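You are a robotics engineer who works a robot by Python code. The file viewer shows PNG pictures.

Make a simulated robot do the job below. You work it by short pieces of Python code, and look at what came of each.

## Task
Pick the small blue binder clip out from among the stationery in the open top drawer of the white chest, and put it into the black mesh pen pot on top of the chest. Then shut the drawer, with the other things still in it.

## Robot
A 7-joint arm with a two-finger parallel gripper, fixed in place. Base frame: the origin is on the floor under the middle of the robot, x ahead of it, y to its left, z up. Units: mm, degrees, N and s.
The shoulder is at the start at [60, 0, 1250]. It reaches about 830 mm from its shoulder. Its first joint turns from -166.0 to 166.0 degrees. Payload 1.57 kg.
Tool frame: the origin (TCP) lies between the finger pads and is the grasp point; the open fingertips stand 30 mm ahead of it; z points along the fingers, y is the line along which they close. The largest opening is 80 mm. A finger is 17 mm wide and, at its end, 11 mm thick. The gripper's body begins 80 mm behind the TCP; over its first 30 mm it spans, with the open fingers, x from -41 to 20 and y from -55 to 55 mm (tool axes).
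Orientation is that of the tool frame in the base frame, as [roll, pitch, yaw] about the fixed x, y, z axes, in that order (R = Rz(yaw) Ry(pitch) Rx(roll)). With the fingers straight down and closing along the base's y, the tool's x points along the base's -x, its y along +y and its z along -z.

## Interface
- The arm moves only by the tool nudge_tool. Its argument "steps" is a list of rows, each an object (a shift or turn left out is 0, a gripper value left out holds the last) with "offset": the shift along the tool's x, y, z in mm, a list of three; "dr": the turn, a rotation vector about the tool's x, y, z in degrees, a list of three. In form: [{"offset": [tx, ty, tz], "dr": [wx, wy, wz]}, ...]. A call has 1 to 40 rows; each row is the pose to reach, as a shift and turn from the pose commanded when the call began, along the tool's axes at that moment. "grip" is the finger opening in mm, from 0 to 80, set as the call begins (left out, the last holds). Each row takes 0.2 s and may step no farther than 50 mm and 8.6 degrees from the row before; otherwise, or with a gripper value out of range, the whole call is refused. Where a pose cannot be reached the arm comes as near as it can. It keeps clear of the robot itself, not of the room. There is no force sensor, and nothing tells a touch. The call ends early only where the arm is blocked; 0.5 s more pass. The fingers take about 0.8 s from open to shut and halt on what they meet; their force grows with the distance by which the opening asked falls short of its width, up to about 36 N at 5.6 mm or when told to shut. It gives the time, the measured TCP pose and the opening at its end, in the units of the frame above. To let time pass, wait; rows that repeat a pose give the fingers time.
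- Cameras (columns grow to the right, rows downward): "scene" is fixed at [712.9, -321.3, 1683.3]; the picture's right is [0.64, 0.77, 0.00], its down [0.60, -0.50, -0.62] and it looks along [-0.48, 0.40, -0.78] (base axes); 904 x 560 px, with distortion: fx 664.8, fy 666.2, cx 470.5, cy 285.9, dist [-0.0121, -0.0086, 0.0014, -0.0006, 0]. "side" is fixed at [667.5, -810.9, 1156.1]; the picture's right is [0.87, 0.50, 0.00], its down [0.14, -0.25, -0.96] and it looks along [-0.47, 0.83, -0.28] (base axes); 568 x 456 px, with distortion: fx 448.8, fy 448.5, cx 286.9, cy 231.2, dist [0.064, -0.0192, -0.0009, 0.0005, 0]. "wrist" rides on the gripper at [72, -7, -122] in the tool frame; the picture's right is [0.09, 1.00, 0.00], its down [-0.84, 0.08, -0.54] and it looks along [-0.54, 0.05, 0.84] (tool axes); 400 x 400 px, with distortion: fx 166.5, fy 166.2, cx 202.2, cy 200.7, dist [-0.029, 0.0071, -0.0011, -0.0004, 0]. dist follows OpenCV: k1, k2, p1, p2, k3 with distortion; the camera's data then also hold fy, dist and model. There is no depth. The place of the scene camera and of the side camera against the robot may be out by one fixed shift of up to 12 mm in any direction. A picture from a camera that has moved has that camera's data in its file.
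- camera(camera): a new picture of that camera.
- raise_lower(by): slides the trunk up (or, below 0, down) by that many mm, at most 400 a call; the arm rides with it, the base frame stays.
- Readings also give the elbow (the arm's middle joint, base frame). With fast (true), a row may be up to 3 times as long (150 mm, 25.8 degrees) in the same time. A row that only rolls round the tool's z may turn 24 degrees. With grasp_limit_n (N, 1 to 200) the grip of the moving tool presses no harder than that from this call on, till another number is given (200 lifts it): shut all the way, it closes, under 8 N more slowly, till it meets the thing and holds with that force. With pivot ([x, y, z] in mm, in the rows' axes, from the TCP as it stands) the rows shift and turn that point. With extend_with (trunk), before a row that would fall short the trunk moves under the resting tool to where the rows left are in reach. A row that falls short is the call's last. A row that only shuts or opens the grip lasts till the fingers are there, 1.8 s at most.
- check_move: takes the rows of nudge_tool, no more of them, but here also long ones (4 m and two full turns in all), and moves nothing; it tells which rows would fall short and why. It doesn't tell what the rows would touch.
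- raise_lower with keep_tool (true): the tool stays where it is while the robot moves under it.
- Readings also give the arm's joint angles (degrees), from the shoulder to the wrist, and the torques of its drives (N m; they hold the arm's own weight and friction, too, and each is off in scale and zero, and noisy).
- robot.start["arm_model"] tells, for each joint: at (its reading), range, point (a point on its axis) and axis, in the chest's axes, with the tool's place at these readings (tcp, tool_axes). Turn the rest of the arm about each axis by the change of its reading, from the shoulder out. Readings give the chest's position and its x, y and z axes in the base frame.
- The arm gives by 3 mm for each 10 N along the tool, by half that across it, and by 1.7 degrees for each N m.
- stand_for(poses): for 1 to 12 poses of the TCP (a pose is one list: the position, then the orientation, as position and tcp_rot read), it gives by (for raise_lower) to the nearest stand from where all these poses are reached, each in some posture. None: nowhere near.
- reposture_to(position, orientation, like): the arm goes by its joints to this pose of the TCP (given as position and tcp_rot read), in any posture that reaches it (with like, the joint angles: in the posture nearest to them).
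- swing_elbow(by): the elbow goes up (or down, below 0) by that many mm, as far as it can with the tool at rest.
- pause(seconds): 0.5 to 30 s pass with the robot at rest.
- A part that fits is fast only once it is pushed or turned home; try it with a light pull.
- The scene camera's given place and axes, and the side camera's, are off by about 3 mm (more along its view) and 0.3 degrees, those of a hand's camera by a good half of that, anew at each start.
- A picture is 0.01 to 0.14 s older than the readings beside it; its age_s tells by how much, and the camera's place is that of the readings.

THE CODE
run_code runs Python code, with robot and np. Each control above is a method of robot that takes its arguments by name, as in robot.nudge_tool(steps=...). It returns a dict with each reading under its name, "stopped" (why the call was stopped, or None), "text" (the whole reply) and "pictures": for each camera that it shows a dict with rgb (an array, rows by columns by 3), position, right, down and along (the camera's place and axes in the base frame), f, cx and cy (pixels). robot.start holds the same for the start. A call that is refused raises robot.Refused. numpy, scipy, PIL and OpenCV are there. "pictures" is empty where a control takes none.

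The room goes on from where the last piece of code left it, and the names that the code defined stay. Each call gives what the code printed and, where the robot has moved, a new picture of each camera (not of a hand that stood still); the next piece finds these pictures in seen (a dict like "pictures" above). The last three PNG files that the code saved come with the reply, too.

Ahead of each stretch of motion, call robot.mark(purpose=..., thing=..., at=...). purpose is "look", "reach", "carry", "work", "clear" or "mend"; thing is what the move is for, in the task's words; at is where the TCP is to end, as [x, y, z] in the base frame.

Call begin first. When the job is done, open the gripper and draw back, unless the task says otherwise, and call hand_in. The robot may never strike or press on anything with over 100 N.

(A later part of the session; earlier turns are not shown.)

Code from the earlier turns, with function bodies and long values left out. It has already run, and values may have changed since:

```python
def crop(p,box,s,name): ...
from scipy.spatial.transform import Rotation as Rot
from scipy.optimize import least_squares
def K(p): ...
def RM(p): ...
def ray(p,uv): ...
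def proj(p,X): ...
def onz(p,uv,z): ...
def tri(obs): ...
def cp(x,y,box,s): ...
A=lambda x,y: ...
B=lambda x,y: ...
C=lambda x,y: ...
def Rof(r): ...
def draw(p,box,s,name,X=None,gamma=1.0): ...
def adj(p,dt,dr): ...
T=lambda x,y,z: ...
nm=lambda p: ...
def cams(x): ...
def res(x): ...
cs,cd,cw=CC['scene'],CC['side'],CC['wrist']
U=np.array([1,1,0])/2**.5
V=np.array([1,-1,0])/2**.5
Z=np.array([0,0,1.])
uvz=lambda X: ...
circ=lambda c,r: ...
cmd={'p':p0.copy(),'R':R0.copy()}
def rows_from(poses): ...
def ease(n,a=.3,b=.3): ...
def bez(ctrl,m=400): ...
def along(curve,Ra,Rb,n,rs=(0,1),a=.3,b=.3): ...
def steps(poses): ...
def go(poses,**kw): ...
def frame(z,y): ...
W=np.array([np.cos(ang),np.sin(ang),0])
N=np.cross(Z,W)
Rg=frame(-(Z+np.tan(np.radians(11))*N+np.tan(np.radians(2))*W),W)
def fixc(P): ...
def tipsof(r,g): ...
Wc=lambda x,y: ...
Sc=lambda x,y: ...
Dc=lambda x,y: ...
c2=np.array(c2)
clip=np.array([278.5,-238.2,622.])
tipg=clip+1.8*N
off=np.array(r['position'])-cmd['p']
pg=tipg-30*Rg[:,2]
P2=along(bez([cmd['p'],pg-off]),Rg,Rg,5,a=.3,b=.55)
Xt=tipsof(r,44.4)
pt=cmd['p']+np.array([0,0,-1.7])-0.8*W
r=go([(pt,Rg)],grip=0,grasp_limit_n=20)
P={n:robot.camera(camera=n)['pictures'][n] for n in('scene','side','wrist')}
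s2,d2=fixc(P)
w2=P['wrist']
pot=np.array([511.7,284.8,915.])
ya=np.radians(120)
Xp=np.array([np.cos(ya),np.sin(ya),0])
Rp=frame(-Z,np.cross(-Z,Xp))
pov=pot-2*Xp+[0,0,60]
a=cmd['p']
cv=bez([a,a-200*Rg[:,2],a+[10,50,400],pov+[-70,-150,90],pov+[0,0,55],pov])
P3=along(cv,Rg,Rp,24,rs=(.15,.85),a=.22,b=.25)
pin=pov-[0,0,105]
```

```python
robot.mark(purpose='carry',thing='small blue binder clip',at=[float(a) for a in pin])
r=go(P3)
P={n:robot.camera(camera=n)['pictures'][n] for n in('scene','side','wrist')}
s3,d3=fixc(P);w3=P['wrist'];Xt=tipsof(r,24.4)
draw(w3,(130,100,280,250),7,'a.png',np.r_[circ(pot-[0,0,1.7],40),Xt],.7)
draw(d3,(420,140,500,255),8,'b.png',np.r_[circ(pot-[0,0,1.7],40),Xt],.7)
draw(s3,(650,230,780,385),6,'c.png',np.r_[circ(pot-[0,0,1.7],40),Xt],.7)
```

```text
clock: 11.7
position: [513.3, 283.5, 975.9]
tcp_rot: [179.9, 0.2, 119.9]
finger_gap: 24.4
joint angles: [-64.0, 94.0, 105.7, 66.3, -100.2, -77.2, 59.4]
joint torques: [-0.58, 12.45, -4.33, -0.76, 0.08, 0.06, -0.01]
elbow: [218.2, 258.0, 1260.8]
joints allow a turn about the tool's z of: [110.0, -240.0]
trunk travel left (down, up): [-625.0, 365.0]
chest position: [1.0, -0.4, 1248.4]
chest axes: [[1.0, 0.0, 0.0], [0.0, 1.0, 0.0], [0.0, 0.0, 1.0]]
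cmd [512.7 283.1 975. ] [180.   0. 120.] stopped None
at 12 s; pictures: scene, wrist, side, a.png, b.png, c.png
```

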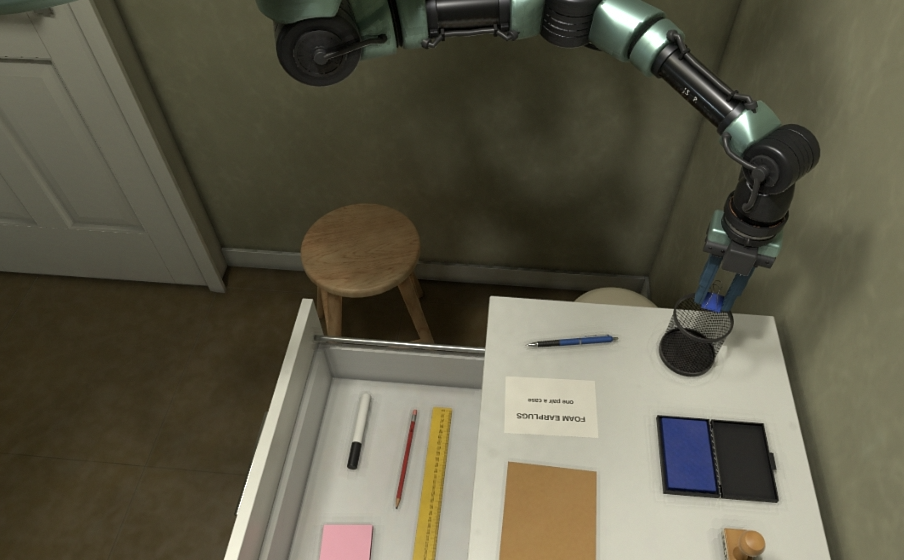

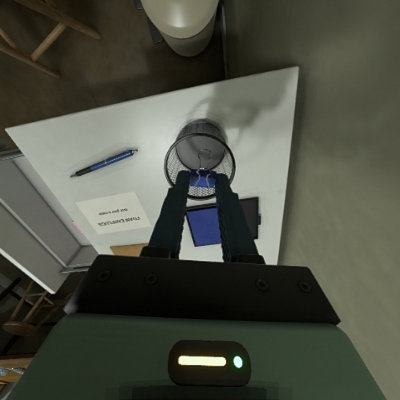

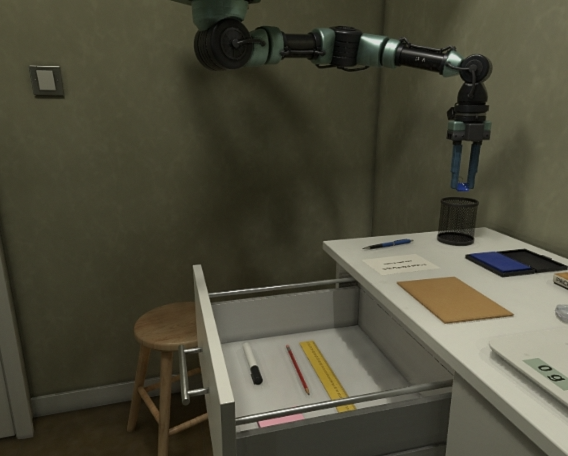

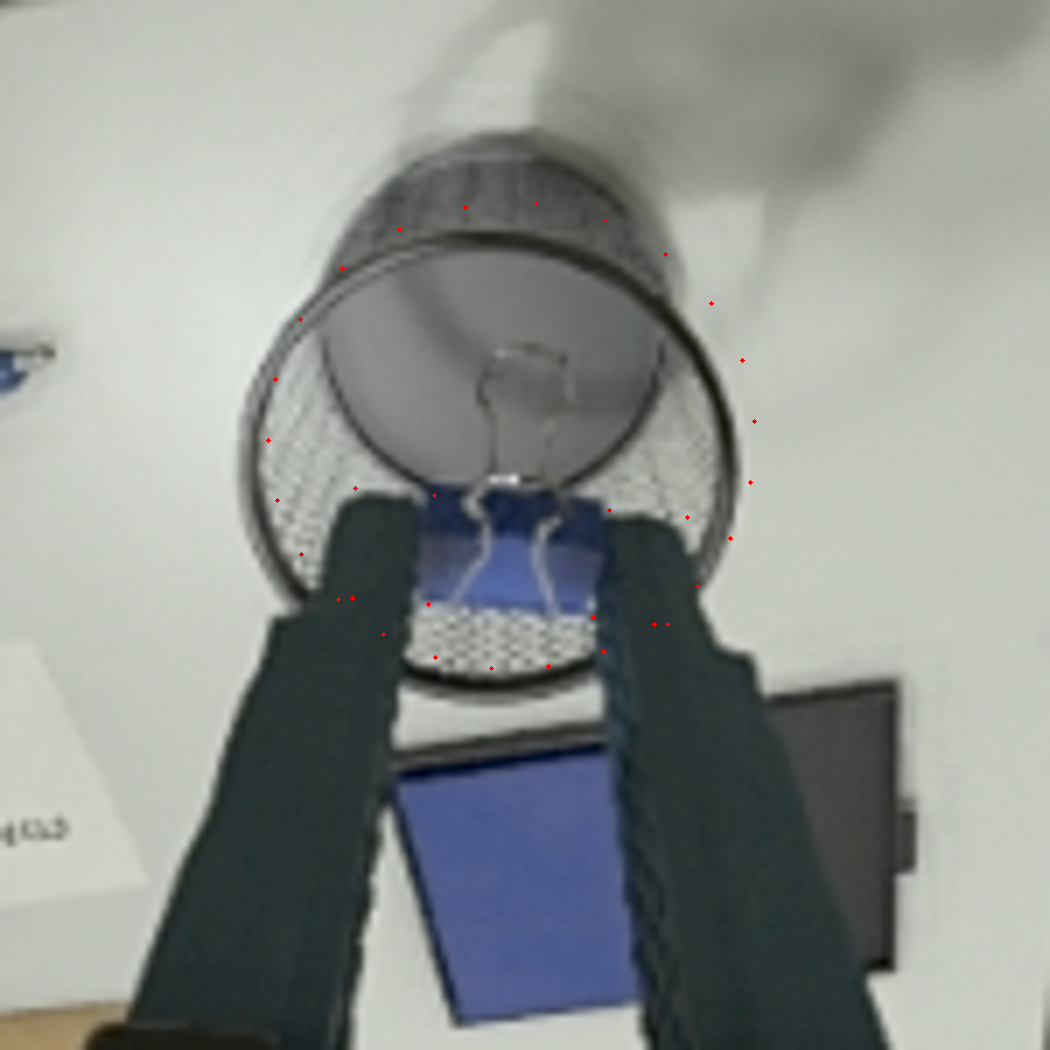

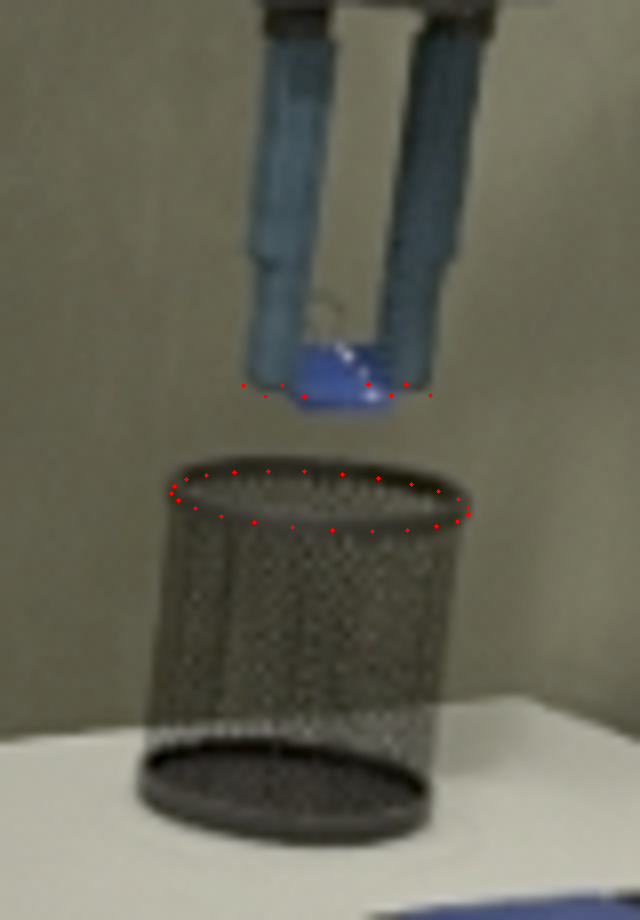

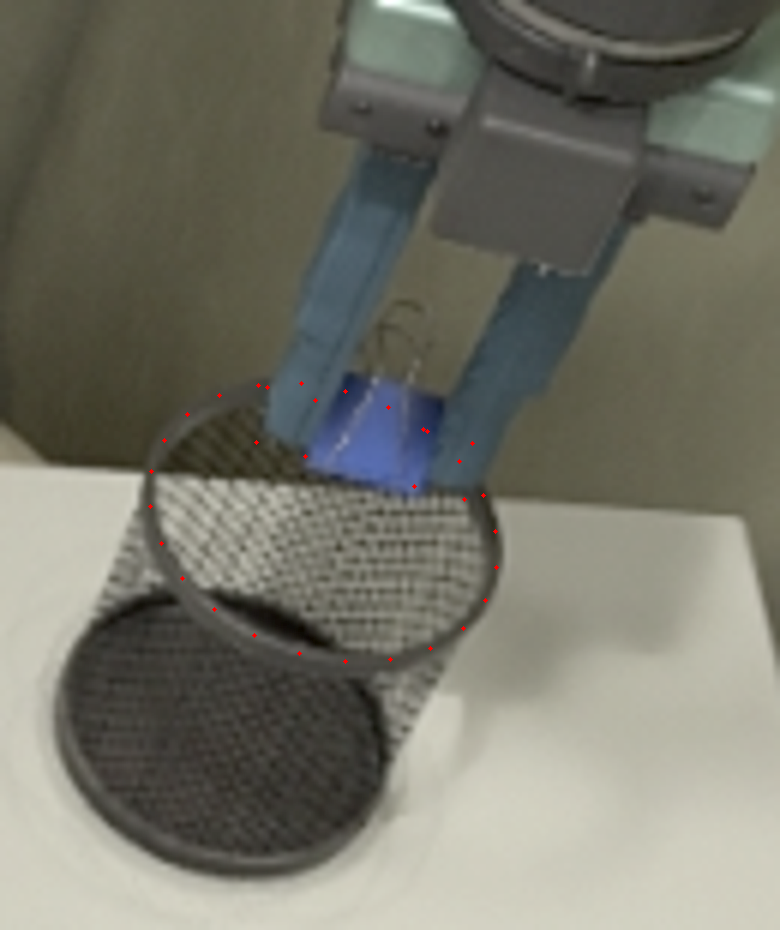

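```python
rp=[(250,455),(265,385),(310,312),(400,257),(490,238),(580,258),(660,305),(715,385),(731,470),(718,550),(262,540),(290,592),(430,679),(495,690),(570,680)]
rp=[cp(*q,(130,100),7) for q in rp]
for z in(911,913,915,917):
    Q=np.array([onz(w3,q,z) for q in rp])
    f=least_squares(lambda c:np.linalg.norm(Q[:,:2]-c[:2],axis=1)-c[2],[510,285,40]);print(z,f.x,np.abs(f.fun).max())
Wc=lambda x,y:(w3,cp(x,y,(130,100),7))
# apparent finger middle in wrist view
Rm=Rof(r['tcp_rot']);pm=np.array(r['position'])
for q in[(418,498),(606,515),(352,497),(668,520)]:
    print((onz(w3,Wc(*q)[1],pm[2]-29)-pm)@Rm)
print('tips by fixed cams',tri([(s3,cp(372,455,(650,230),6)),(d3,cp(339,386,(420,140),8))]),pm+30*Rm[:,2])
print('rim by fixed cams',tri([(s3,cp(323,523,(650,230),6)),(d3,cp(319,497,(420,140),8))]))
```

```text
911 [512.3 278.   40.5] 0.9980876303739166
913 [511.9 278.6  40.1] 0.987355507091948
915 [511.4 279.3  39.6] 0.9766233833033624
917 [511.  280.   39.2] 0.9658912598283464
[  8.3 -14.4  28.9]
[ 8.2 11.7 29. ]
[  7.6 -23.4  28.9]
[ 8.2 20.4 29. ]
tips by fixed cams (array([515.8, 280.6, 947.5]), array([1.3, 1.3])) [513.4 283.4 945.9]
rim by fixed cams (array([512.6, 282.9, 914.5]), array([0.3, 0.3]))
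at 12 s; pictures: none, as the robot has not moved
```

```python
pin=np.array([512.3,280.1,865.]);a=cmd['p']
P4=along(bez([a,np.r_[pin[:2],a[2]-10],np.r_[pin[:2],a[2]-30],pin]),Rp,Rp,8,a=.3,b=.45)
print(steps(P4))
robot.mark(purpose='carry',thing='small blue binder clip',at=[float(a) for a in pin])
r=go(P4)
P={n:robot.camera(camera=n)['pictures'][n] for n in('scene','side','wrist')}
s4,d4=fixc(P);w4=P['wrist']
draw(w4,(100,100,300,300),5,'a.png',None,.7)
draw(d4,(420,160,500,255),10,'b.png',None,.6)
```

```text
(np.float64(21.028535814809157), np.float64(9.279348370465349e-15))
clock: 13.6
position: [512.8, 279.7, 864.4]
tcp_rot: [179.9, 0.1, 120.1]
finger_gap: 24.4
joint angles: [-59.9, 81.8, 110.1, 57.3, -94.0, -68.6, 62.0]
joint torques: [0.33, 12.74, -4.12, -0.68, 0.07, 0.04, -0.03]
elbow: [229.9, 240.3, 1197.8]
joints allow a turn about the tool's z of: [110.0, -230.0]
trunk travel left (down, up): [-625.0, 365.0]
chest position: [0.9, -0.2, 1250.3]
chest axes: [[1.0, 0.0, 0.0], [0.0, 1.0, 0.0], [0.0, 0.0, 1.0]]
cmd [512.3 280.1 865. ] [-180.    0.  120.] stopped None
at 14 s; pictures: scene, wrist, side, a.png, b.png
```

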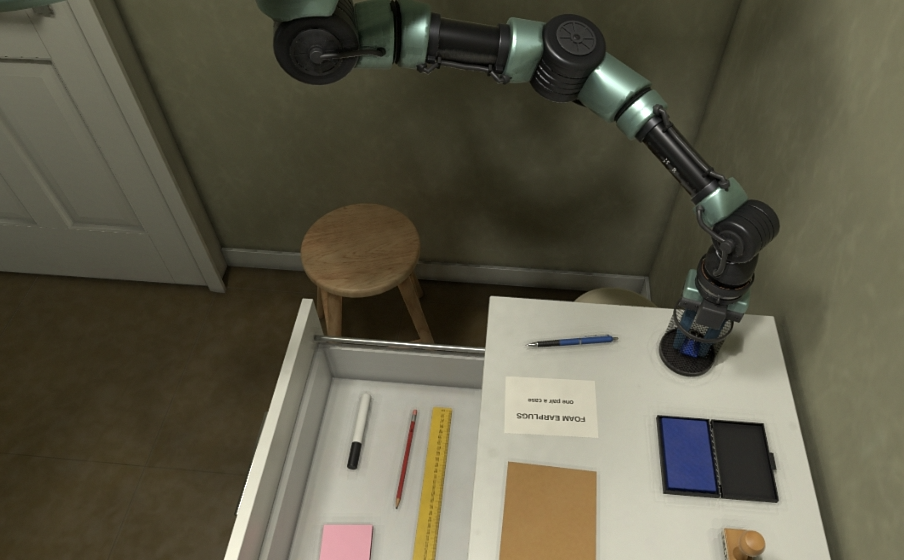

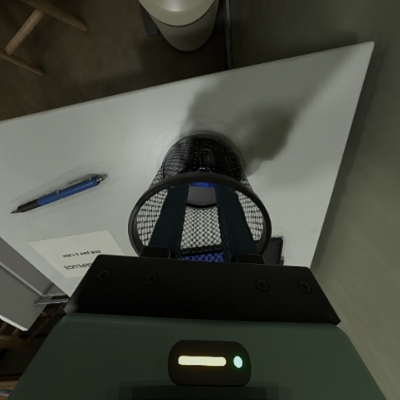

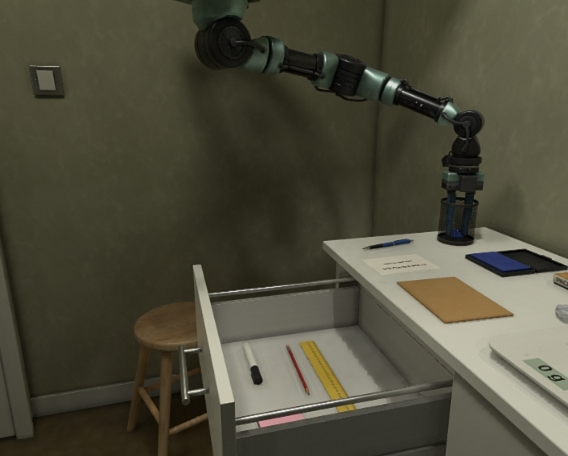

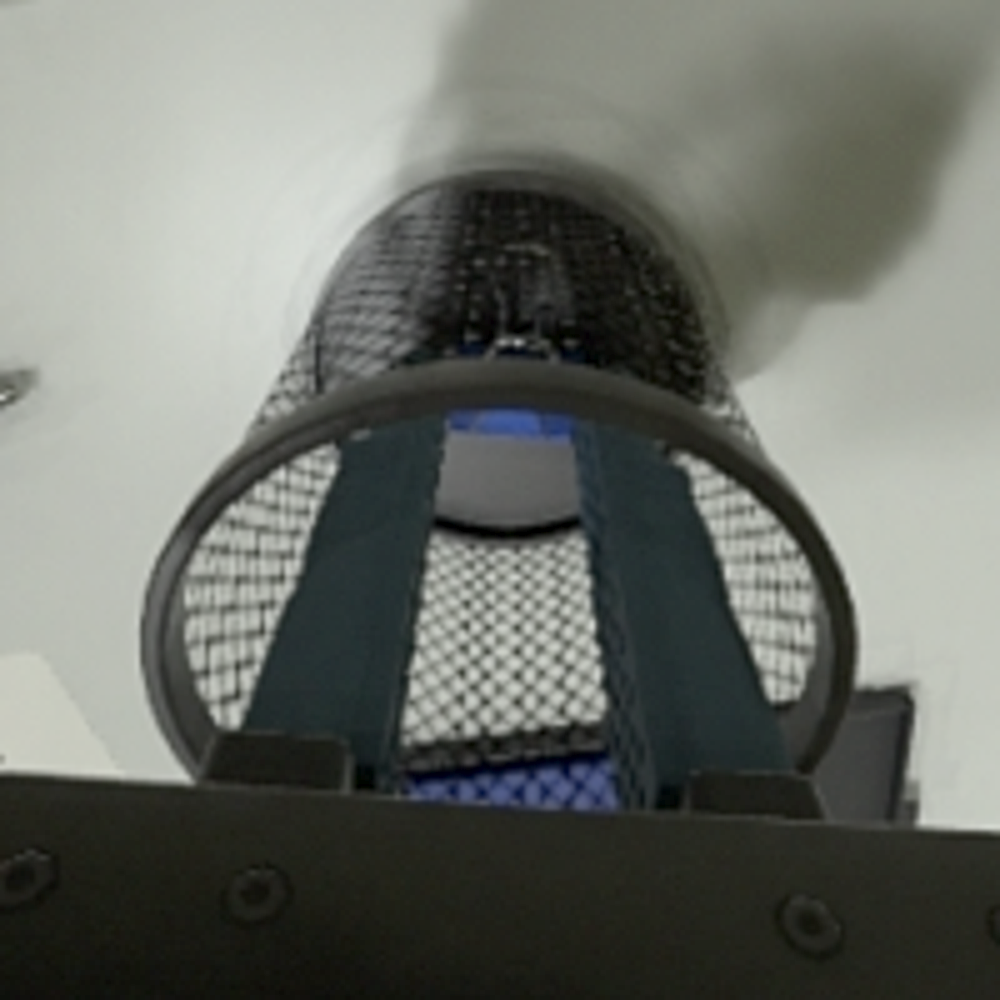

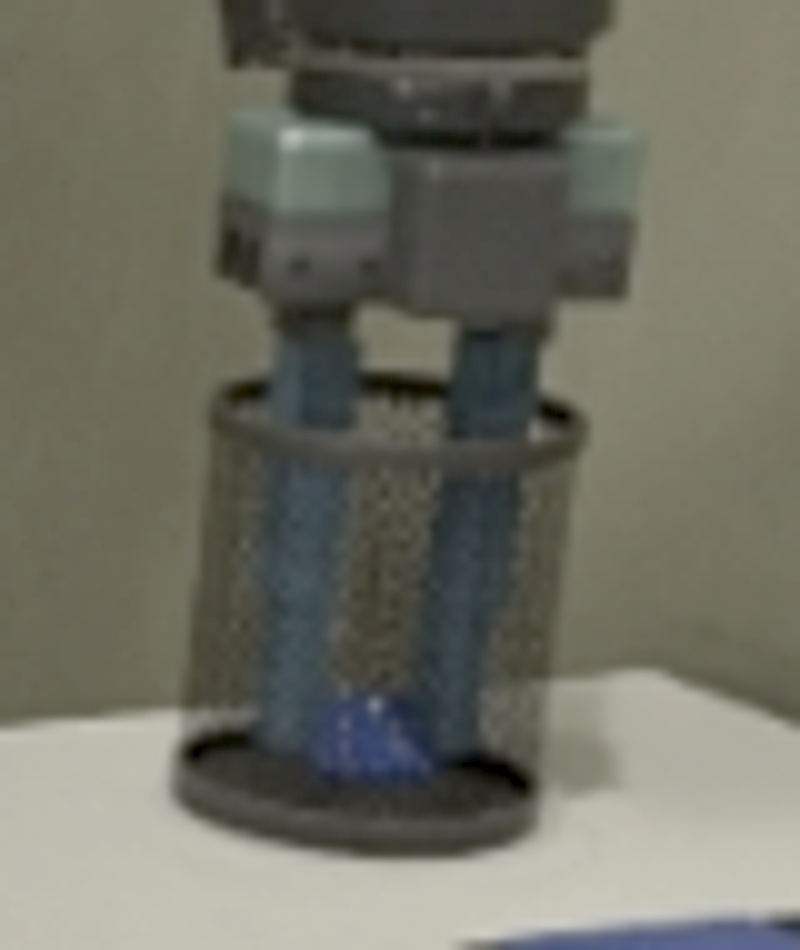

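```python
robot.mark(purpose='clear',thing='small blue binder clip',at=[float(a) for a in pin])
r=go([(cmd['p'],Rp)],grip=31)
P={n:robot.camera(camera=n)['pictures'][n] for n in('scene','side','wrist')}
s4,d4=fixc(P);w4=P['wrist']
draw(d4,(420,160,500,255),8,'a.png',None,.6)
draw(cd,(300,225,568,456),4,'b.png',None,.7)
draw(cw,(140,150,260,270),9,'c.png',None,.7)
```

```text
clock: 14.4
position: [512.9, 279.6, 864.4]
tcp_rot: [179.9, 0.1, 120.1]
finger_gap: 31.6
joint angles: [-59.9, 81.8, 110.1, 57.3, -94.0, -68.6, 62.0]
joint torques: [-0.28, 12.86, -4.13, -0.93, 0.04, -0.02, 0.01]
elbow: [229.9, 240.3, 1197.8]
joints allow a turn about the tool's z of: [110.0, -230.0]
trunk travel left (down, up): [-625.0, 365.0]
chest position: [0.9, -0.2, 1250.3]
chest axes: [[1.0, 0.0, 0.0], [0.0, 1.0, 0.0], [0.0, 0.0, 1.0]]
cmd [512.3 280.1 865. ] [-180.    0.  120.] stopped None
at 14 s; pictures: scene, wrist, side, a.png, b.png, c.png
```

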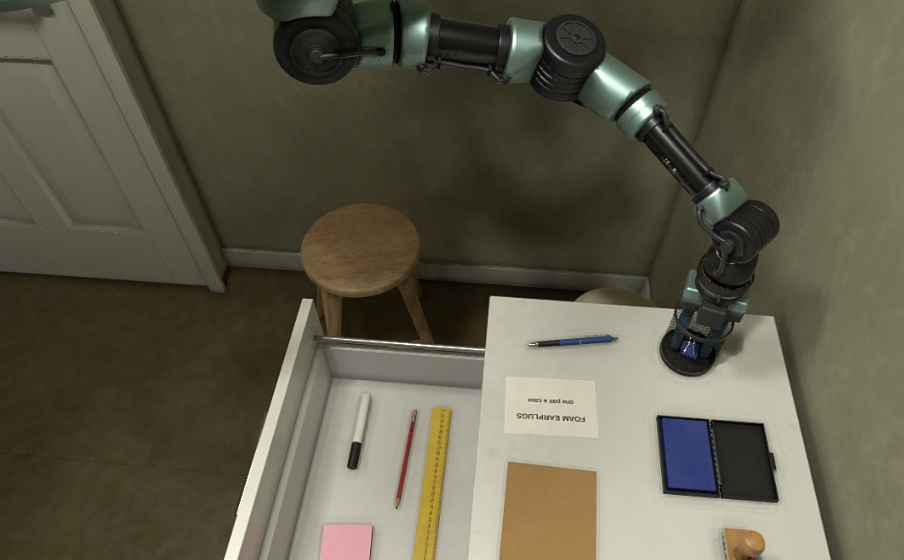

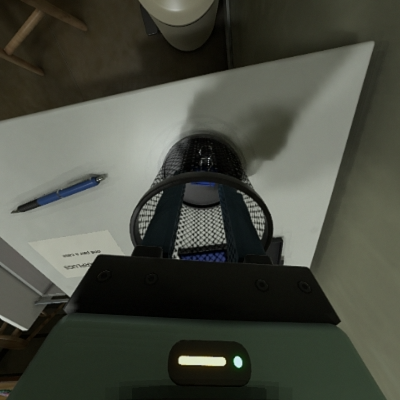

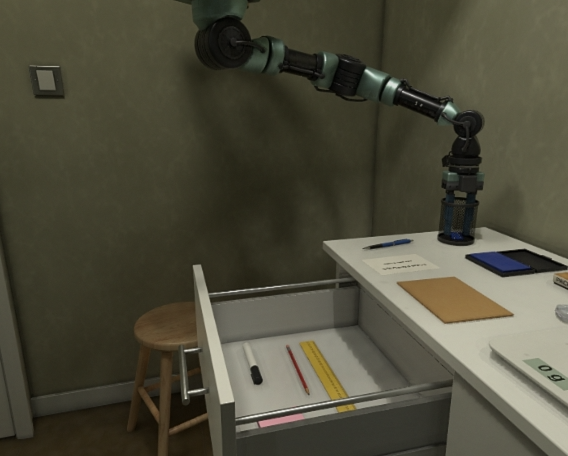

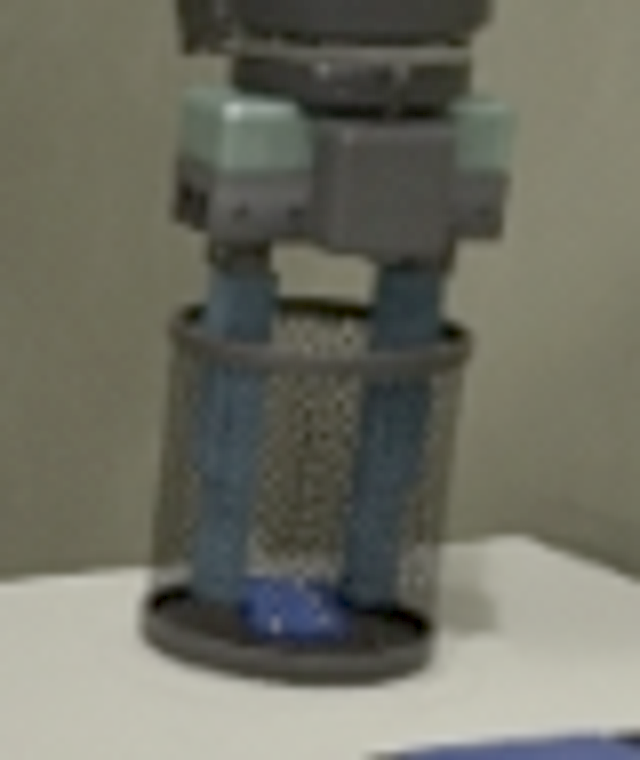

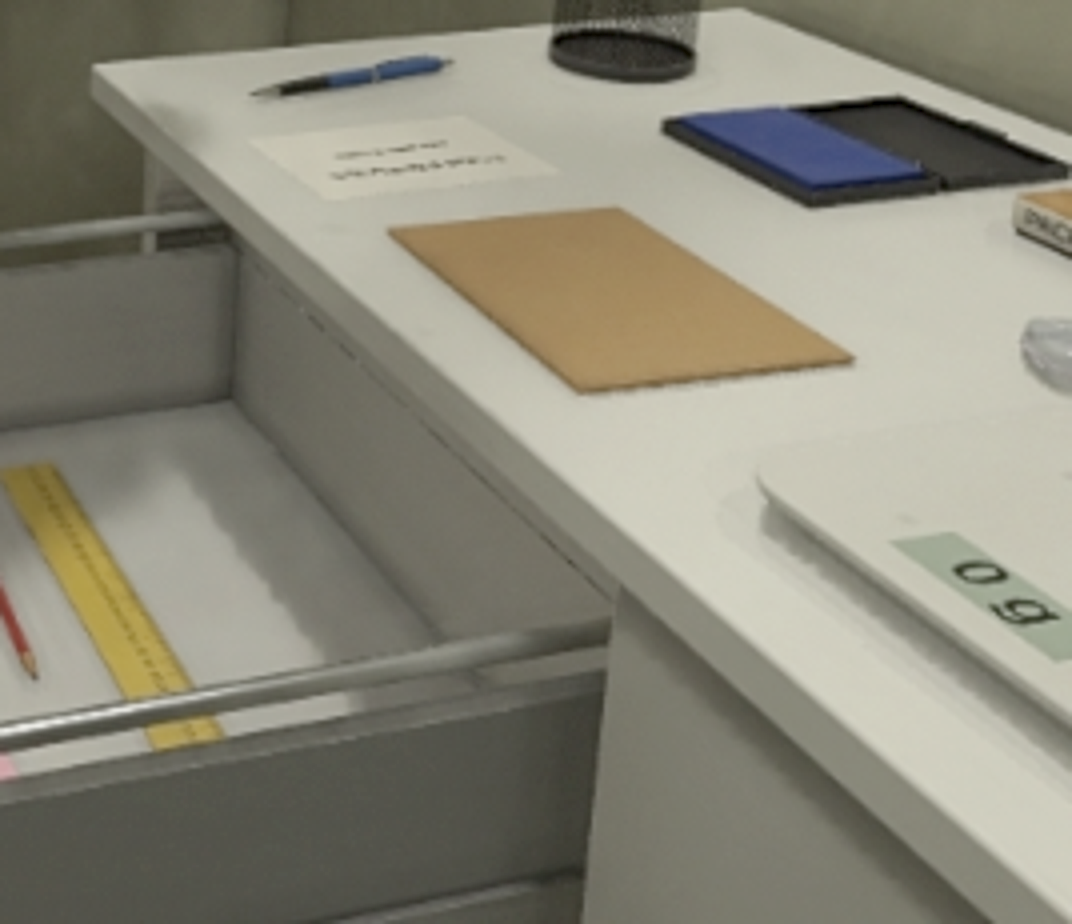

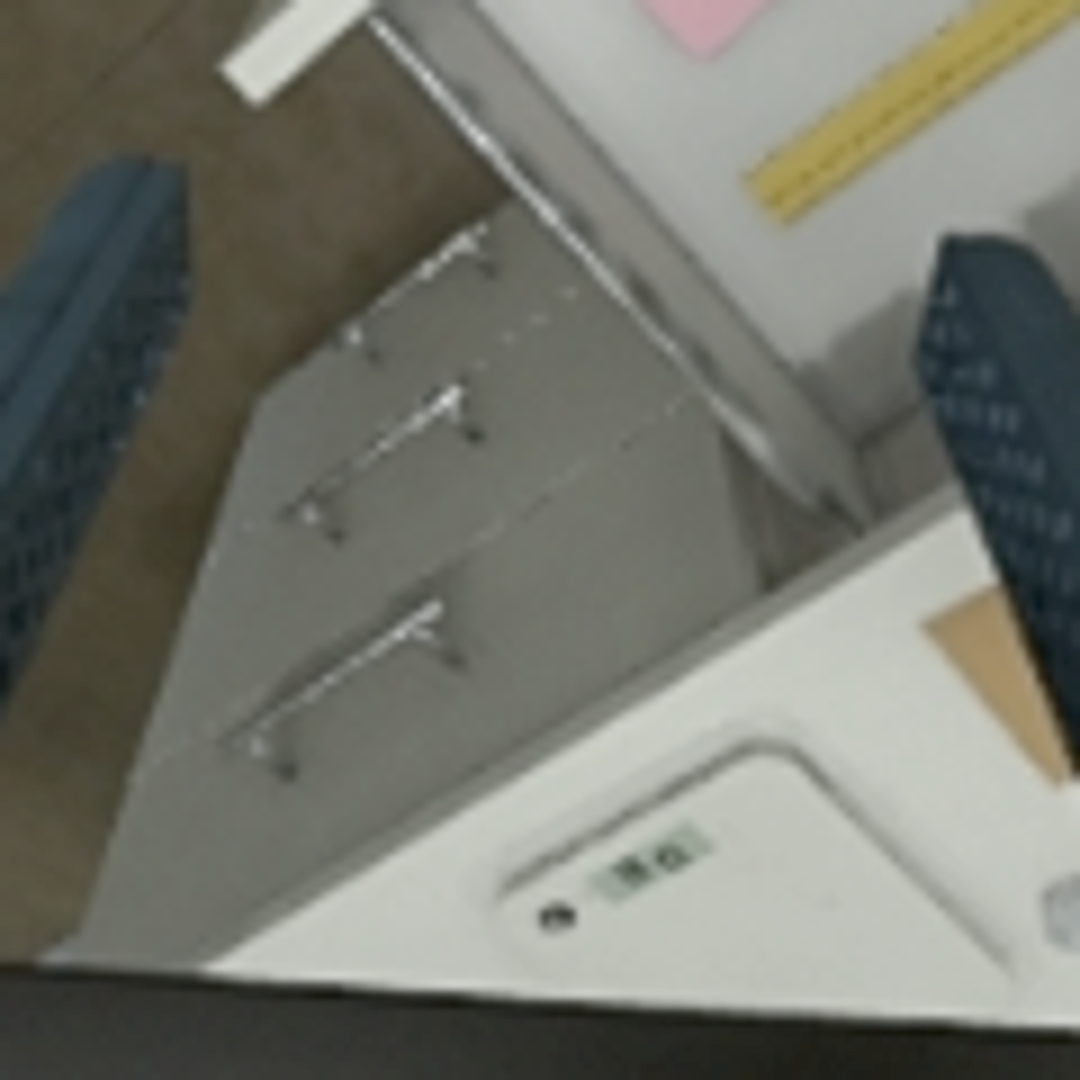

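```python
def vline(obs):
    A=[];b=[]
    for p,uv in obs:
        o,d=ray(p,uv);n=np.array([-d[1],d[0]]);n/=np.linalg.norm(n);A.append(n);b.append(n@o[:2])
    x=np.linalg.lstsq(np.array(A),np.array(b),rcond=None)[0];return uvz(np.r_[x,0])
print('neighbour edge',vline([(cd,cp(615,610,(300,225),4)),(cd,cp(583,920,(300,225),4)),(cw,cp(720,432,(140,150),9)),(cw,cp(760,585,(140,150),9))]))
print('top edge',[uvz(onz(cs,q,820)) for q in[(490,297),(468,556)]],[uvz(onz(cd,cp(*q,(300,225),4),820)) for q in[(93,66),(1070,860)]])
F=lambda u,v,z:u*U+v*V+z*Z
phi=np.radians(35)
zt=np.sin(phi)*U-np.cos(phi)*Z
Rd=frame(zt,np.cross(zt,-V))
print(Rd,Rot.from_matrix(Rd).as_euler('xyz',degrees=True))
# leading point of the shut fingers in tool axes
lead=np.array([0,9.5,29.])
def tcp_for(u,v=335,z=750): return F(u,v,z)-Rd@lead
pa=tcp_for(-75)
a=cmd['p'];up=a+[0,0,115]
cv=np.r_[bez([a,up],60)[:-1],bez([up,up+[0,0,110],F(300,230,1090),F(-130,335,1080),pa-150*U+[0,0,120],pa-45*U,pa])]
P5=along(cv,Rp,Rd,32,rs=(.2,.85),a=.18,b=.18)
print(steps(P5))
for p,R in P5: print(uvz(p+30*R[:,2]),np.linalg.norm((p-pin)[:2]).round())
print(robot.check_move(steps=rows_from(P5+[(tcp_for(100),Rd),(tcp_for(280),Rd)]))['text'])
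```

```text
neighbour edge [272.8 578.2   0. ]
top edge [array([259.9,  82.6, 820. ]), array([260.5, 485.2, 820. ])] [array([258.3,  83.2, 820. ]), array([270.1, 754.9, 820. ])]
[[-0.7  0.6  0.4]
 [ 0.7  0.6  0.4]
 [ 0.   0.6 -0.8]] [145.   0. 135.]
(np.float64(39.60617084247898), np.float64(2.188710114410723))
[560.3 164.2 839.1] 0.0
[560.3 164.2 848.2] 0.0
[560.3 164.2 866. ] 0.0
[560.3 164.2 893.4] 0.0
[560.3 164.2 928.8] 0.0
[557.2 165.  967.6] 3.0
[531.7 171.4 996.4] 29.0
[ 496.7  180.1 1012.3] 66.0
[ 460.4  189.3 1021.7] 104.0
[ 423.3  198.7 1027.4] 143.0
[ 386.   208.1 1030.4] 183.0
[ 348.5  217.3 1031.5] 222.0
[ 311.   226.5 1030.8] 262.0
[ 273.6  235.6 1028.6] 301.0
[ 236.2  244.5 1025. ] 341.0
[ 199.   253.3 1020. ] 380.0
[ 161.9  262.  1013.5] 419.0
[ 125.2  270.6 1005.5] 458.0
[ 88.8 278.9 995.7] 496.0
[ 52.9 287.1 984.2] 534.0
[ 17.8 295.  970.4] 571.0
[-16.3 302.7 954.2] 607.0
[-48.9 310.  934.9] 641.0
[-79.  316.9 912. ] 673.0
[-105.1  323.2  884.4] 701.0
[-124.8  328.6  850.9] 721.0
[-132.6  332.5  813. ] 730.0
[-125.   334.4  778.9] 723.0
[-109.2  334.9  756.8] 708.0
[-94.8 335.  746.9] 694.0
[-86.2 335.  744.1] 685.0
[-82.2 335.  743.7] 681.0
would fall short: row 16, 17, 18, 19 (row 16: joint 4 at its end (1 is at the shoulder); short by 10.0 mm and 1.0 degrees; another posture of the arm reaches the last pose; with extend_with the robot looks for a place from which the rows are in reach)
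at 14 s; pictures: scene, wrist, side
```

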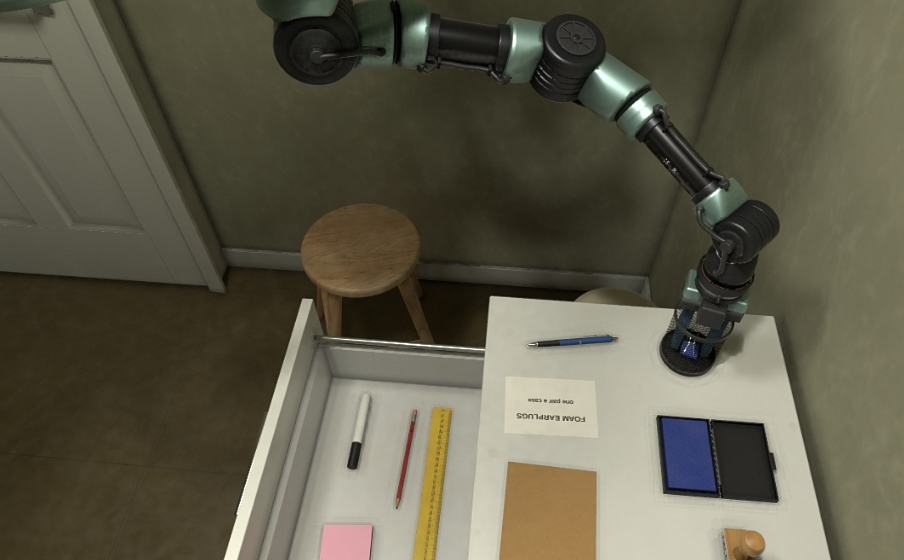

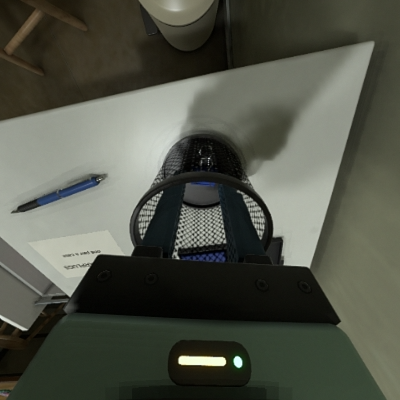

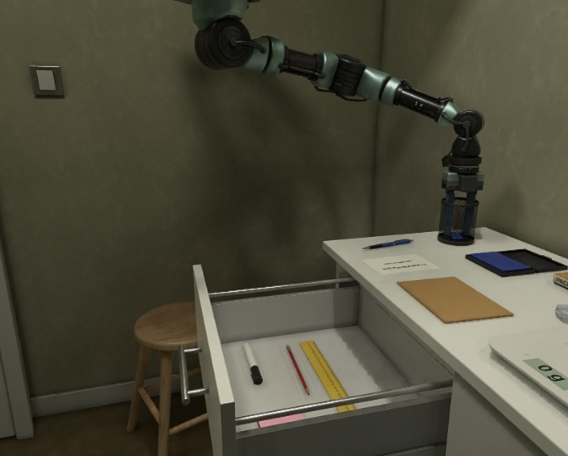

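```python
a=cmd['p'];up=a+[0,0,112]
P5=along(bez([a,up]),Rp,Rp,6,a=.45,b=.25)
pa=tcp_for(-68)
uu=uvz(up)
cv=bez([up,up+[0,0,12]-70*U+20*V,F(260,360,990),F(-60,370,930),pa-110*U+[0,0,110],pa-35*U+[0,0,10],pa])
P6=along(cv,Rp,Rd,24,rs=(.08,.9),a=.15,b=.25)
print(steps(P5+P6))
for p,R in P5+P6: print(uvz(p+30*R[:,2]),np.linalg.norm((p-pin)[:2]).round(), np.linalg.norm(p-225*R[:,2]-[60,0,1250]).round())
print(robot.check_move(steps=rows_from(P5+P6+[(tcp_for(100),Rd),(tcp_for(280),Rd)]))['text'])
```

```text
(np.float64(41.99220169464129), np.float64(2.3654328424433904))
[560.3 164.2 839.9] 0.0 554.0
[560.3 164.2 856.8] 0.0 550.0
[560.3 164.2 883.4] 0.0 544.0
[560.3 164.2 911. ] 0.0 539.0
[560.3 164.2 937.4] 0.0 535.0
[560.3 164.2 947. ] 0.0 534.0
[554.9 166.  947.8] 6.0 529.0
[538.5 172.9 949.7] 24.0 515.0
[508.4 187.6 951.4] 57.0 490.0
[472.1 206.  951.9] 98.0 454.0
[435.2 223.8 951.1] 140.0 419.0
[397.8 240.6 949.4] 182.0 385.0
[360.  256.1 946.7] 224.0 355.0
[321.8 270.5 943.3] 266.0 328.0
[283.2 283.6 939.1] 308.0 307.0
[244.4 295.4 934.1] 349.0 292.0
[205.3 306.  928.3] 390.0 284.0
[166.1 315.4 921.5] 431.0 285.0
[126.8 323.4 913.7] 472.0 293.0
[ 87.5 330.2 904.7] 512.0 310.0
[ 48.4 335.5 894.2] 552.0 332.0
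[  9.7 339.5 881.8] 591.0 360.0
[-28.2 341.9 866.6] 629.0 392.0
[-64.1 342.4 847.2] 665.0 428.0
[-94.2 340.8 821.2] 694.0 464.0
[-107.1  337.7  788.6] 706.0 488.0
[-99.  335.7 762.8] 698.0 496.0
[-86.9 335.1 750. ] 686.0 496.0
[-79.1 335.  745.2] 679.0 495.0
[-75.2 335.  743.7] 675.0 494.0
every row is in reach
at 14 s; pictures: scene, wrist, side
```

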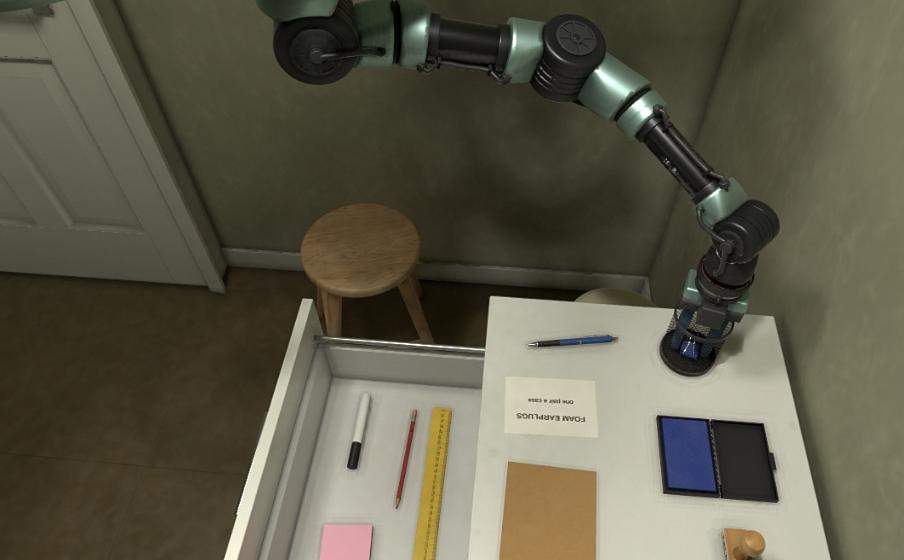

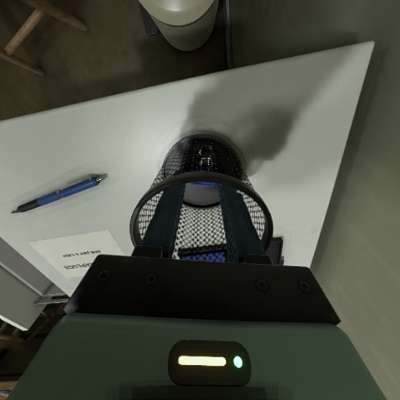

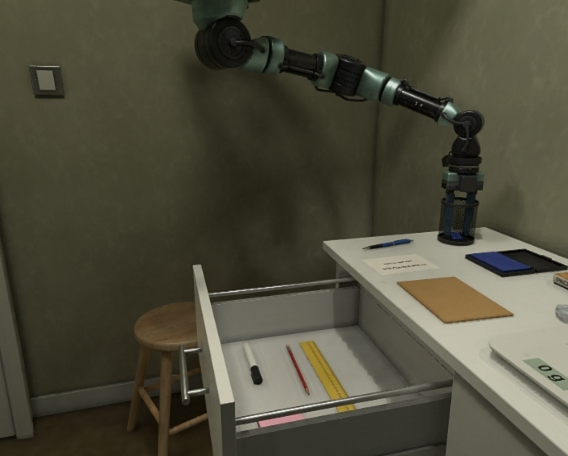

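```python
robot.mark(purpose='clear',thing='black mesh pen pot',at=[float(a) for a in up])
r=go(P5)
P={n:robot.camera(camera=n)['pictures'][n] for n in('scene','side','wrist')}
s5,d5=fixc(P);w5=P['wrist']
draw(w5,(130,100,280,250),6,'a.png',None,.7)
draw(s5,(650,250,780,385),6,'c.png',None,.7)
```

```text
clock: 16.0
position: [511.5, 279.5, 976.9]
tcp_rot: [179.9, 0.1, 120.1]
finger_gap: 31.6
joint angles: [-64.3, 90.9, 103.8, 66.5, -96.5, -77.6, 58.6]
joint torques: [0.04, 12.66, -4.91, -0.85, -0.07, -0.1, 0.08]
elbow: [218.2, 259.6, 1263.3]
joints allow a turn about the tool's z of: [110.0, -240.0]
trunk travel left (down, up): [-625.0, 365.0]
chest position: [0.4, -0.0, 1265.1]
chest axes: [[1.0, 0.0, 0.0001], [0.0, 1.0, 0.0001], [-0.0001, -0.0001, 1.0]]
cmd [512.3 280.1 977. ] [-180.    0.  120.] stopped None
at 16 s; pictures: scene, wrist, side, a.png, c.png
```

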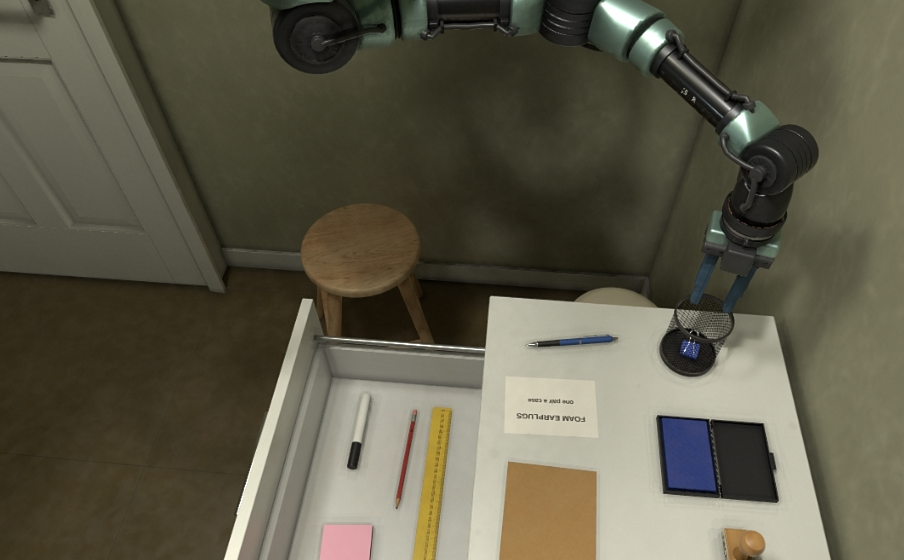

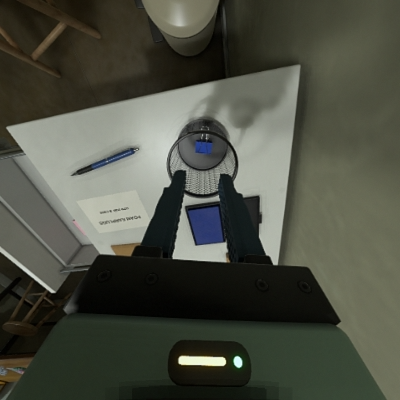

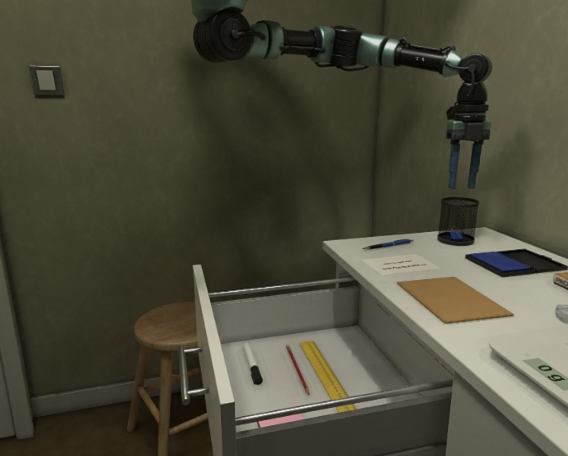

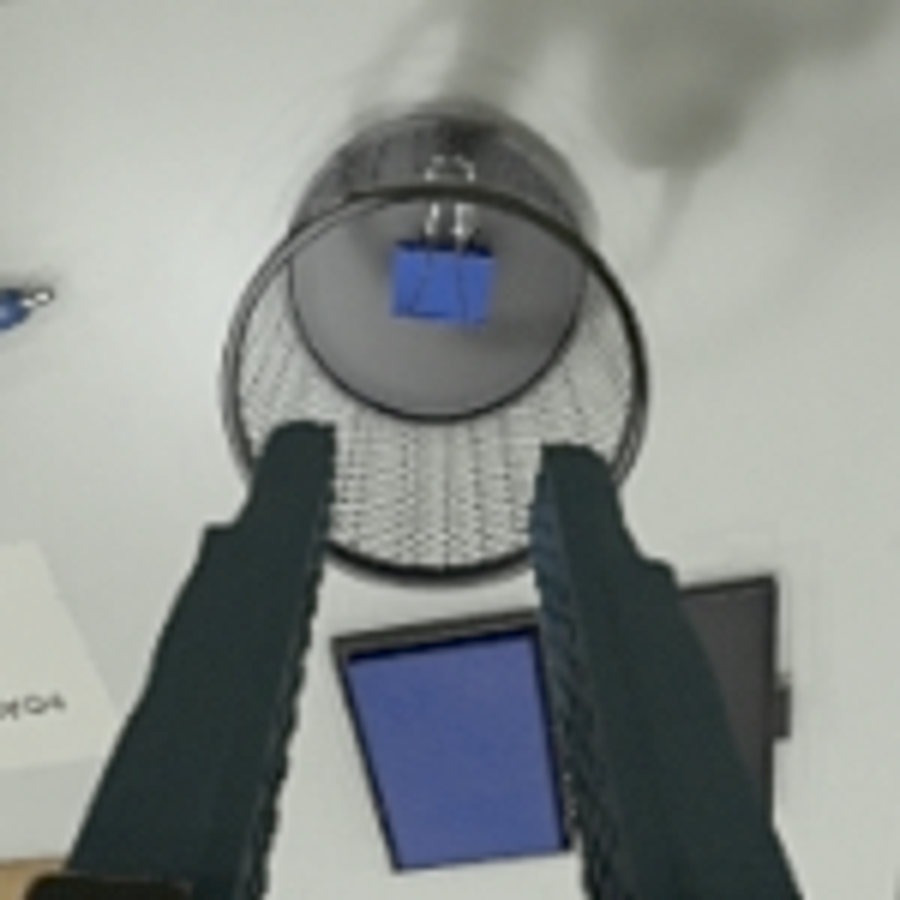

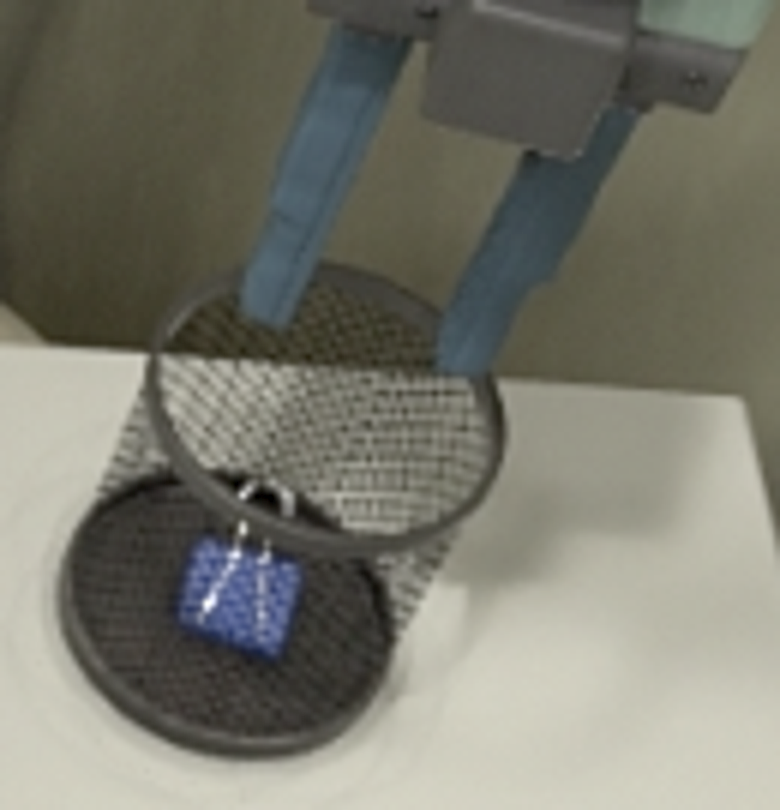

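```python
print(robot.check_move(steps=rows_from(P6))['text'])
robot.mark(purpose='reach',thing='top drawer',at=[float(a) for a in pa])
r=go(P6,grip=0)
P={n:robot.camera(camera=n)['pictures'][n] for n in('scene','side','wrist')}
s6,d6=fixc(P);w6=P['wrist'];r6=r
ln=lambda u,v,z0,z1:np.array([F(u,v,z) for z in np.linspace(z0,z1,8)])
hl=lambda u,v0,v1,z:np.array([F(u,v,z) for v in np.linspace(v0,v1,12)])
draw(w6,(0,0,400,400),3,'a.png',np.r_[hl(-49.5,93,578,793),ln(273,578,600,793),hl(260,80,1000,820)],.6)
draw(d6,(100,230,300,456),5,'b.png',np.r_[hl(-49.5,93,578,793),tipsof(r,0)],.6)
```

```text
every row is in reach
clock: 21.1
position: [171.1, -302.5, 767.6]
tcp_rot: [145.0, 0.0, 135.1]
finger_gap: 0.1
joint angles: [42.1, 63.3, 118.9, 78.6, -65.2, -94.3, -89.7]
joint torques: [-0.27, 9.69, -3.35, 1.38, 0.06, -0.66, 0.0]
elbow: [235.0, -192.7, 1115.6]
joints allow a turn about the tool's z of: [260.0, -100.0]
trunk travel left (down, up): [-640.0, 350.0]
chest position: [0.5, 0.1, 1265.5]
chest axes: [[1.0, 0.0, 0.0], [0.0, 1.0, 0.0], [0.0, 0.0, 1.0]]
cmd [ 171.5 -302.2  768.3] [145.   0. 135.] stopped None
at 21 s; pictures: scene, wrist, side, a.png, b.png
```

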